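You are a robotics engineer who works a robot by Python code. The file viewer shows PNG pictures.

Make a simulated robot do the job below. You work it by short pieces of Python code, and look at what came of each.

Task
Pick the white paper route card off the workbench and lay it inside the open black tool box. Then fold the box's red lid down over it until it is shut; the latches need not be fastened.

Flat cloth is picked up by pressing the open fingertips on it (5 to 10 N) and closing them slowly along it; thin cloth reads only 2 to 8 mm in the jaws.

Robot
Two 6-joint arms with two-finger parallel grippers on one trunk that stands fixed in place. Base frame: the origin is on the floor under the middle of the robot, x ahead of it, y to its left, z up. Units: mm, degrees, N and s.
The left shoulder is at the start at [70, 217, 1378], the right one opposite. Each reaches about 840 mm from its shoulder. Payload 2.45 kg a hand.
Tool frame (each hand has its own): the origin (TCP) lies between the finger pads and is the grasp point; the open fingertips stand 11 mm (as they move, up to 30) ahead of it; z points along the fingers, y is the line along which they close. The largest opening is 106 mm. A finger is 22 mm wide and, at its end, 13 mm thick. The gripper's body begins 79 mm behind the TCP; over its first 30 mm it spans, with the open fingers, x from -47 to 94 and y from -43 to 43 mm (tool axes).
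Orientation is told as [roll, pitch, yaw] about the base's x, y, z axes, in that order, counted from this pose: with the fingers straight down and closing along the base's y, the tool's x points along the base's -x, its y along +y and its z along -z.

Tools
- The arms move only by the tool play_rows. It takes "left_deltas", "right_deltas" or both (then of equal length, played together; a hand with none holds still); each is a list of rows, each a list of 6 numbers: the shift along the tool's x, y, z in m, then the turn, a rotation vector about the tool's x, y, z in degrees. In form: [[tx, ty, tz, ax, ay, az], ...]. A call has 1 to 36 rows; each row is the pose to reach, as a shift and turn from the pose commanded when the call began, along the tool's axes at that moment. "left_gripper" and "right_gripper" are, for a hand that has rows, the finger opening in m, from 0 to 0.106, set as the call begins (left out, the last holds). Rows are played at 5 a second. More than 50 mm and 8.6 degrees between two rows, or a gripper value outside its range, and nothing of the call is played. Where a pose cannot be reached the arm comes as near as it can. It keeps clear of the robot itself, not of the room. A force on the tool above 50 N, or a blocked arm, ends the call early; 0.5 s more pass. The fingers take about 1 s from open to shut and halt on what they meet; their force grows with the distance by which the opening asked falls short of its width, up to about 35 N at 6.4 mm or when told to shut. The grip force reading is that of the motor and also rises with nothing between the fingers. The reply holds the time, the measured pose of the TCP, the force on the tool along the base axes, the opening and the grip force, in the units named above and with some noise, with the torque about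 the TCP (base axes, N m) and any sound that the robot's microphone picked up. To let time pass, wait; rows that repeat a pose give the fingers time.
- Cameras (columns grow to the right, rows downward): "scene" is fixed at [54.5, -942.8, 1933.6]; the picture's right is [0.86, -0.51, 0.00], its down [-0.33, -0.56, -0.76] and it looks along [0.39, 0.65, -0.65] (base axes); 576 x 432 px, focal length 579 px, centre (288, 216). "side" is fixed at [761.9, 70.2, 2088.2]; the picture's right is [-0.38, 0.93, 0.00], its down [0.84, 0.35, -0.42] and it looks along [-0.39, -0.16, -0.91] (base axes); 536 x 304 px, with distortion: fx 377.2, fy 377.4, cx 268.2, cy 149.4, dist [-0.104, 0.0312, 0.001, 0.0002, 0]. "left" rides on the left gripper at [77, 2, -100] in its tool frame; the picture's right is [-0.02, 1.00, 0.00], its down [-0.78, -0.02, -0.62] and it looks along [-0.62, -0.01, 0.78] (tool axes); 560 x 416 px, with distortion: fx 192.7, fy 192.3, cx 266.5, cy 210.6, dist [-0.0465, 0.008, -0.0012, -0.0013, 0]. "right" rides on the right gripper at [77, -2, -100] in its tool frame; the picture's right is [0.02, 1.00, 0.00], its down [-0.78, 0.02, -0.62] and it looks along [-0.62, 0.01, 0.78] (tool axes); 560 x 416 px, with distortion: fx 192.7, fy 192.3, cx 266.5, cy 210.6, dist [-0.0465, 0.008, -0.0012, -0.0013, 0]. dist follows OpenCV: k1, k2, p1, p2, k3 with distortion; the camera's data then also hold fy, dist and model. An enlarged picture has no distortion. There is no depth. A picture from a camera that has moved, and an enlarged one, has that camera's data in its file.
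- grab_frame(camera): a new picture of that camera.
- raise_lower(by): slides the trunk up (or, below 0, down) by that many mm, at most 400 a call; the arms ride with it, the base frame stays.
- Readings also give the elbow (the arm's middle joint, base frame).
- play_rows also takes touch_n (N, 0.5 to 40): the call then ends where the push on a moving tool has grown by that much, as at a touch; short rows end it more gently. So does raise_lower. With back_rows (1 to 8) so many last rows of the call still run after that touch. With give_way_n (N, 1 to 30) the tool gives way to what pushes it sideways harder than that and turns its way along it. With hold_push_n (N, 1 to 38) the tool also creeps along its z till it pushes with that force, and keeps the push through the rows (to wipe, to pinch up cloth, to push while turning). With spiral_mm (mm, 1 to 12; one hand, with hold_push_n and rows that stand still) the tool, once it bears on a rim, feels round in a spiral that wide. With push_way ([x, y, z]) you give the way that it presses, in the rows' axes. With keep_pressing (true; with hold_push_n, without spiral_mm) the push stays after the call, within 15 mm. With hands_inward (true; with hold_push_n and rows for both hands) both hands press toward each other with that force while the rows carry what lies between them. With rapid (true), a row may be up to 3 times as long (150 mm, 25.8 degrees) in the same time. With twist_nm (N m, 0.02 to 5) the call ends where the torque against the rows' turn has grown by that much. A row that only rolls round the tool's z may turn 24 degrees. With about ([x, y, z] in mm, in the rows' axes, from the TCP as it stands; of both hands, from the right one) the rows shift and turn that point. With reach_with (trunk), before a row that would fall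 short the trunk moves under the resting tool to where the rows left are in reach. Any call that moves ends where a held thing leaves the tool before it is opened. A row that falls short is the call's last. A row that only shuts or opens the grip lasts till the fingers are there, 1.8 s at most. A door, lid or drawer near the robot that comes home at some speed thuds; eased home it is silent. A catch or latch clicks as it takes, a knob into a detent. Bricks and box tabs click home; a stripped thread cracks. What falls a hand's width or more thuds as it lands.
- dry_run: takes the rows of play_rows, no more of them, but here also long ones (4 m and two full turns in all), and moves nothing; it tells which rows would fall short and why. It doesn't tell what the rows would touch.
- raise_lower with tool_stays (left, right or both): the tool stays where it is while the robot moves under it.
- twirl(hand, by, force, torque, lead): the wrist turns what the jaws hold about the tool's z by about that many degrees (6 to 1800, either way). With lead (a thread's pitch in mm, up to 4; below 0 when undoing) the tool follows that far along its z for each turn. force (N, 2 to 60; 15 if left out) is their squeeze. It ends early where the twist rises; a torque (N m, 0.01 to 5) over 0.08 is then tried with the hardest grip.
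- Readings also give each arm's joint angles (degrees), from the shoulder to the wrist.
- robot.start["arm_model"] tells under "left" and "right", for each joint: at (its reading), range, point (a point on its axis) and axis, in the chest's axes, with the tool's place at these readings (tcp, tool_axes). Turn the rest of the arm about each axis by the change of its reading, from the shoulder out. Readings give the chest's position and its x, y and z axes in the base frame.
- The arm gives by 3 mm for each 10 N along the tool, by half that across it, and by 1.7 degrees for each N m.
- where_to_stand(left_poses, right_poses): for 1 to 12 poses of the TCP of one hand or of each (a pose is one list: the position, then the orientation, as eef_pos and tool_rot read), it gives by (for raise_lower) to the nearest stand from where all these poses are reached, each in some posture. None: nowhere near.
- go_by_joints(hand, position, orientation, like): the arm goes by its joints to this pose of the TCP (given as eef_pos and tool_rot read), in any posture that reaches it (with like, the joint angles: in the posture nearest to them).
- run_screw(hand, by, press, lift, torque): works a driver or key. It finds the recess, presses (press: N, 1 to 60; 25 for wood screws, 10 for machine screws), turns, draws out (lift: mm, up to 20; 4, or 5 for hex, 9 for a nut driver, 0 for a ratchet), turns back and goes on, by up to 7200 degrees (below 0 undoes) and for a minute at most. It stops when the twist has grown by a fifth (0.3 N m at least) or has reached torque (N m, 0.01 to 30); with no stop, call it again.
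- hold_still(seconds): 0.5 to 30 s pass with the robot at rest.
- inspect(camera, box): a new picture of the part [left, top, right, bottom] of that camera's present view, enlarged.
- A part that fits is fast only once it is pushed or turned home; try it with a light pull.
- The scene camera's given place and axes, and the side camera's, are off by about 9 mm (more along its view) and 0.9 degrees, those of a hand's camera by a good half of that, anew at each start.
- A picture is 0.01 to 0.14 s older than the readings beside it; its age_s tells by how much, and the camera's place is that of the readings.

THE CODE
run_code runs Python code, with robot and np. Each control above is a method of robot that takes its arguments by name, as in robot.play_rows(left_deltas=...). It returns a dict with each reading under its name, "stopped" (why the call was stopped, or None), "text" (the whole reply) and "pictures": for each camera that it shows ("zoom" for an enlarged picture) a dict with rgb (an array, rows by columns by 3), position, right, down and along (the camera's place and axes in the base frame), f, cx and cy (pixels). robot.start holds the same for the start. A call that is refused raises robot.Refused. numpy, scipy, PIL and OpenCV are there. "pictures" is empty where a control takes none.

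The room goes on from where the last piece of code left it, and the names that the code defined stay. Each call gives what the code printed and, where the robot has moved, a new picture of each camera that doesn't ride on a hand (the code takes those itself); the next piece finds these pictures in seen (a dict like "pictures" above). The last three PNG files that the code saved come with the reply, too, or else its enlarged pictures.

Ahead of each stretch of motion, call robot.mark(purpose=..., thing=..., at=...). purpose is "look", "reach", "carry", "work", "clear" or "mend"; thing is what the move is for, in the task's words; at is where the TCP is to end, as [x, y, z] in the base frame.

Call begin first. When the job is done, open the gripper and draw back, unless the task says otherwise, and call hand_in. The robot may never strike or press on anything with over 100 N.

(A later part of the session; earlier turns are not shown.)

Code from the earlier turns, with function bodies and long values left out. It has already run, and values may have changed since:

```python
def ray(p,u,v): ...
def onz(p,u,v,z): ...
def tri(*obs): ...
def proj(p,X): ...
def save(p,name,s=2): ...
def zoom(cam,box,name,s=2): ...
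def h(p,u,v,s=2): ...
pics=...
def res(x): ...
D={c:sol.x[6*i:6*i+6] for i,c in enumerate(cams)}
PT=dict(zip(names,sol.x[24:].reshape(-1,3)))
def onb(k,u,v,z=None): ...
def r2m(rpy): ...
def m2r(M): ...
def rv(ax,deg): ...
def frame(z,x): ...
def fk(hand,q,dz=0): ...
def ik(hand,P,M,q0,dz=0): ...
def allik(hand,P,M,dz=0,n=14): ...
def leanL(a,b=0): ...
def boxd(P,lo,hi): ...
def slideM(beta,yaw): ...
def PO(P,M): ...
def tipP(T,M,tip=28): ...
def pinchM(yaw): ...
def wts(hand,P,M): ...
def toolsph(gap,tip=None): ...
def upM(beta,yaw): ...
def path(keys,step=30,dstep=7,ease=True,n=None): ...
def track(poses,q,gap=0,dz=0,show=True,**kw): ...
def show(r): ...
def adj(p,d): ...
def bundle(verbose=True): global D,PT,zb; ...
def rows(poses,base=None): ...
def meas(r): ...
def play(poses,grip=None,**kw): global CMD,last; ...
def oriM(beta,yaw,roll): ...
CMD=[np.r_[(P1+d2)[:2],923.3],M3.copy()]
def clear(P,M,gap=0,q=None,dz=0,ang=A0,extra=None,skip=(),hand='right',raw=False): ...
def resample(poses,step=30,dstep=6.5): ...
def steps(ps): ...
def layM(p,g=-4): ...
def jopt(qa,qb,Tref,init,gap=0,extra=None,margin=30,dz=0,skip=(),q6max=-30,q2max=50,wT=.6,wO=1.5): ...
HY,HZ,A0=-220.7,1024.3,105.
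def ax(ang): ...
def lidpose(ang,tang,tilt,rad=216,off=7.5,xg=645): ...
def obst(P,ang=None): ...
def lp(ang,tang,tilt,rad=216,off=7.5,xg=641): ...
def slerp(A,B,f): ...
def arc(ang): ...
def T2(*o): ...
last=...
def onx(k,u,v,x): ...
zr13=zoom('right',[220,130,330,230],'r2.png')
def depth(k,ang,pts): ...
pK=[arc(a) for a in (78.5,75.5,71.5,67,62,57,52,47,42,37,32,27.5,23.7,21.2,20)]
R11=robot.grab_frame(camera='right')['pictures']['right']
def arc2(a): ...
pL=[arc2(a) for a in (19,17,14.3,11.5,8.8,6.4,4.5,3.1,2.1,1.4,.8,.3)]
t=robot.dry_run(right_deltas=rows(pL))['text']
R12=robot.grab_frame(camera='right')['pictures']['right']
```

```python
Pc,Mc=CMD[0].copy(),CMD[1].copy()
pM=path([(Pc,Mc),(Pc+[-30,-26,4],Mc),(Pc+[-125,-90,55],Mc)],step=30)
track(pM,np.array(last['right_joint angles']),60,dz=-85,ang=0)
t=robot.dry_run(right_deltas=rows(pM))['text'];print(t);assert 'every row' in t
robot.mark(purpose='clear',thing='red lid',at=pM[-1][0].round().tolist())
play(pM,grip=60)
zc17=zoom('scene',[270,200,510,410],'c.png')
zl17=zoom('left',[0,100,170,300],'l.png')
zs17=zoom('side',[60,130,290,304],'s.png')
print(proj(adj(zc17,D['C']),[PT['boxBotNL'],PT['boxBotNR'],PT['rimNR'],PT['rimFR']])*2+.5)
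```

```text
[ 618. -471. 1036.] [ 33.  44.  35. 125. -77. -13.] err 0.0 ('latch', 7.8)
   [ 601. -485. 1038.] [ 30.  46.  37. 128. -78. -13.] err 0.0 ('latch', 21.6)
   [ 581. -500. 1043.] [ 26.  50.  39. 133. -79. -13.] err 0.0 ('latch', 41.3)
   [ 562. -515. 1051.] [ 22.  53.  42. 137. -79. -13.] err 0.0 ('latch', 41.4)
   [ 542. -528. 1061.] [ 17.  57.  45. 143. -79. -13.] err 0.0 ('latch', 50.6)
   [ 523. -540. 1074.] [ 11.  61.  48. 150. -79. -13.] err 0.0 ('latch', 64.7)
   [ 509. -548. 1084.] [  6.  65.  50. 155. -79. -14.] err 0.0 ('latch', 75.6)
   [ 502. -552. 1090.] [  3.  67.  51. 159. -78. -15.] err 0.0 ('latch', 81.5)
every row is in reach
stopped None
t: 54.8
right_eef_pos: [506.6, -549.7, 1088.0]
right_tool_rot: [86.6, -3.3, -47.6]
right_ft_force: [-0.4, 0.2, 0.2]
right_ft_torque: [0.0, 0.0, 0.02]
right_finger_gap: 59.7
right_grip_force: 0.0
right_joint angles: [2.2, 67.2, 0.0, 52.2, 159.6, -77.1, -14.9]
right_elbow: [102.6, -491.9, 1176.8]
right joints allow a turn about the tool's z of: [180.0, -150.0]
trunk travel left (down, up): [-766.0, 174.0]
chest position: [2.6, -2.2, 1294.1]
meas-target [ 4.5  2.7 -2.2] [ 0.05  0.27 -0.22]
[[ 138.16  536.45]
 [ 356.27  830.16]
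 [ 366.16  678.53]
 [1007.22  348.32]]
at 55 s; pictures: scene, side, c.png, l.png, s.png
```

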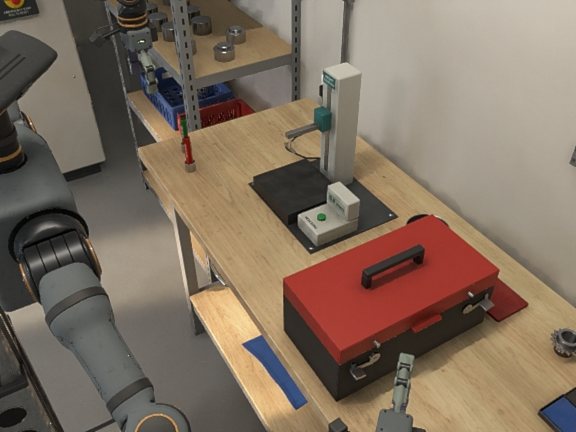

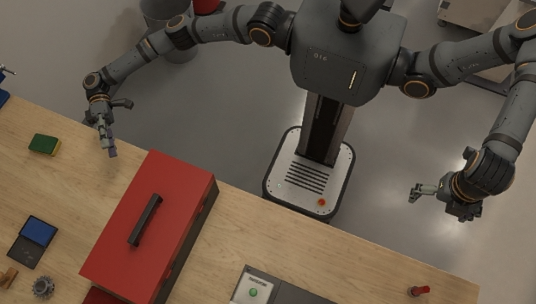

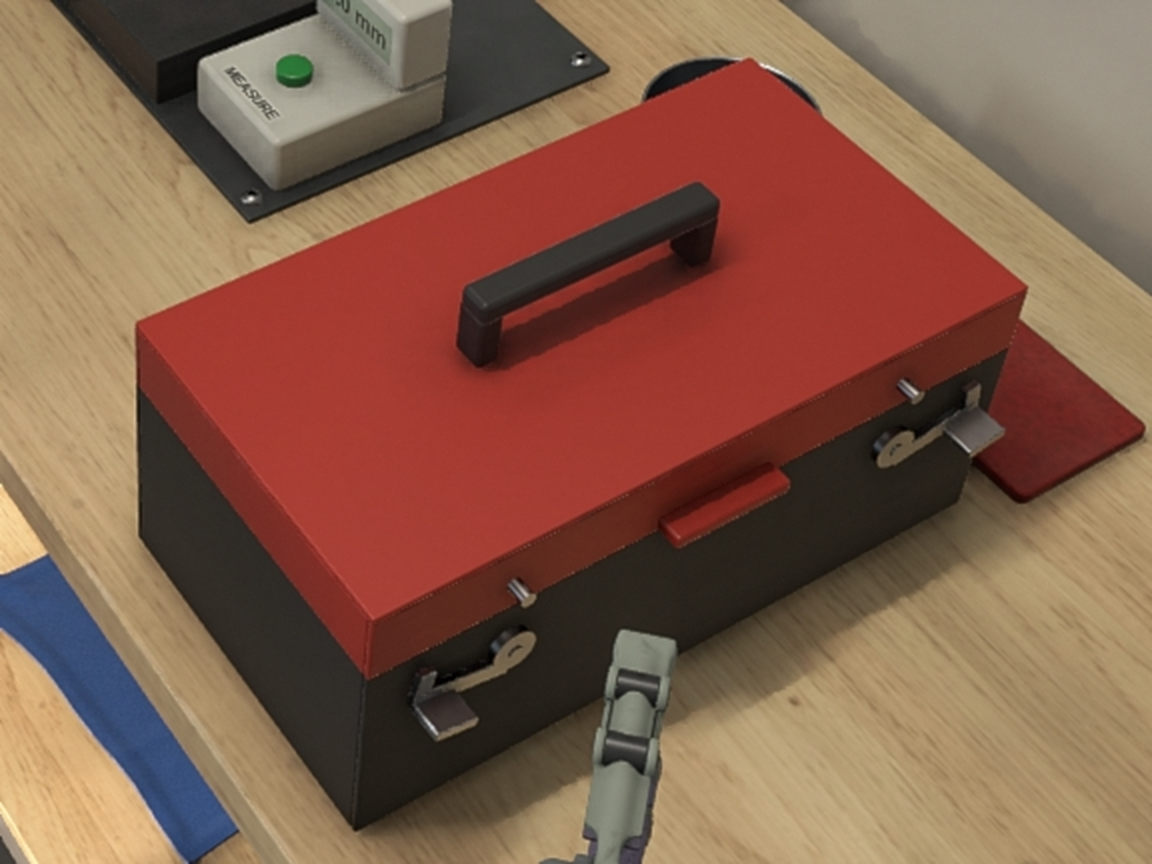

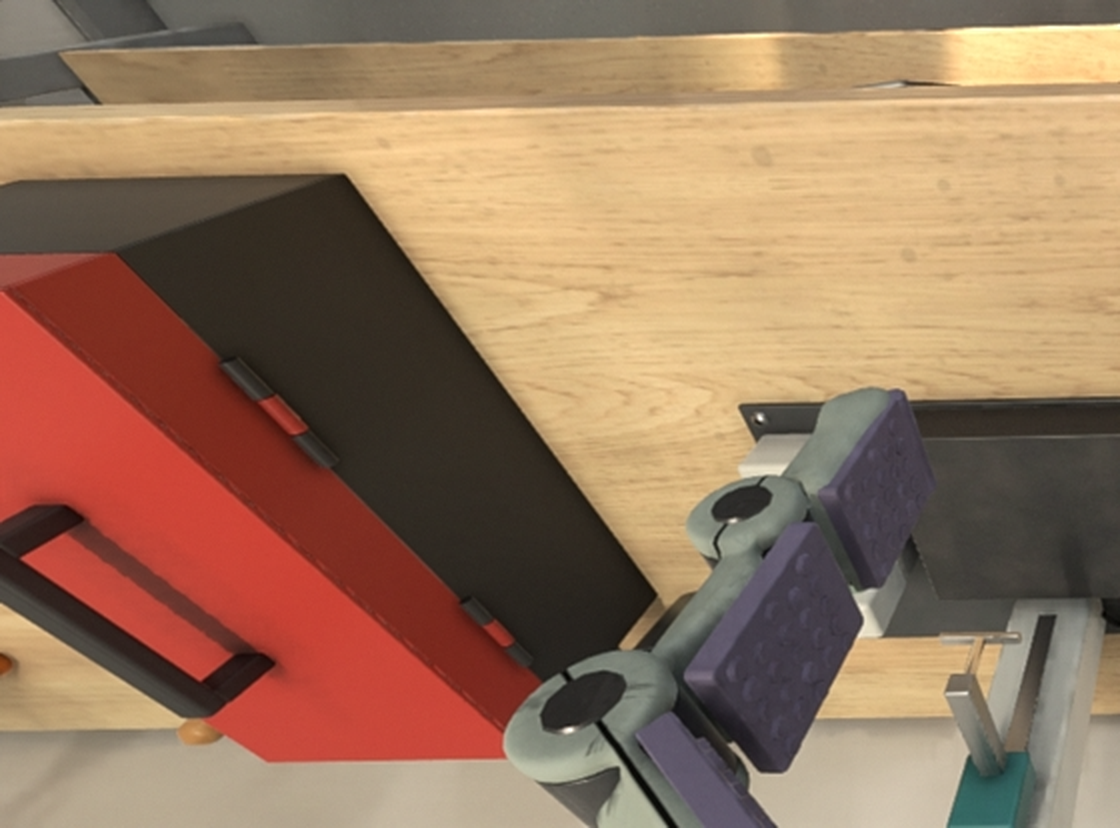

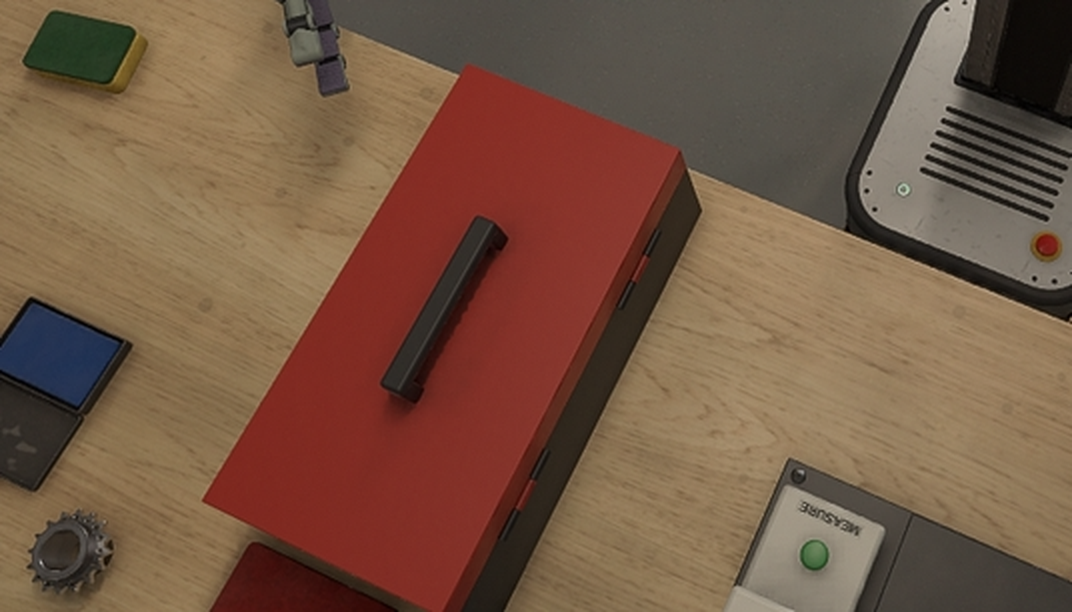

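Request:
hand_in()

```text
Handed in.
```

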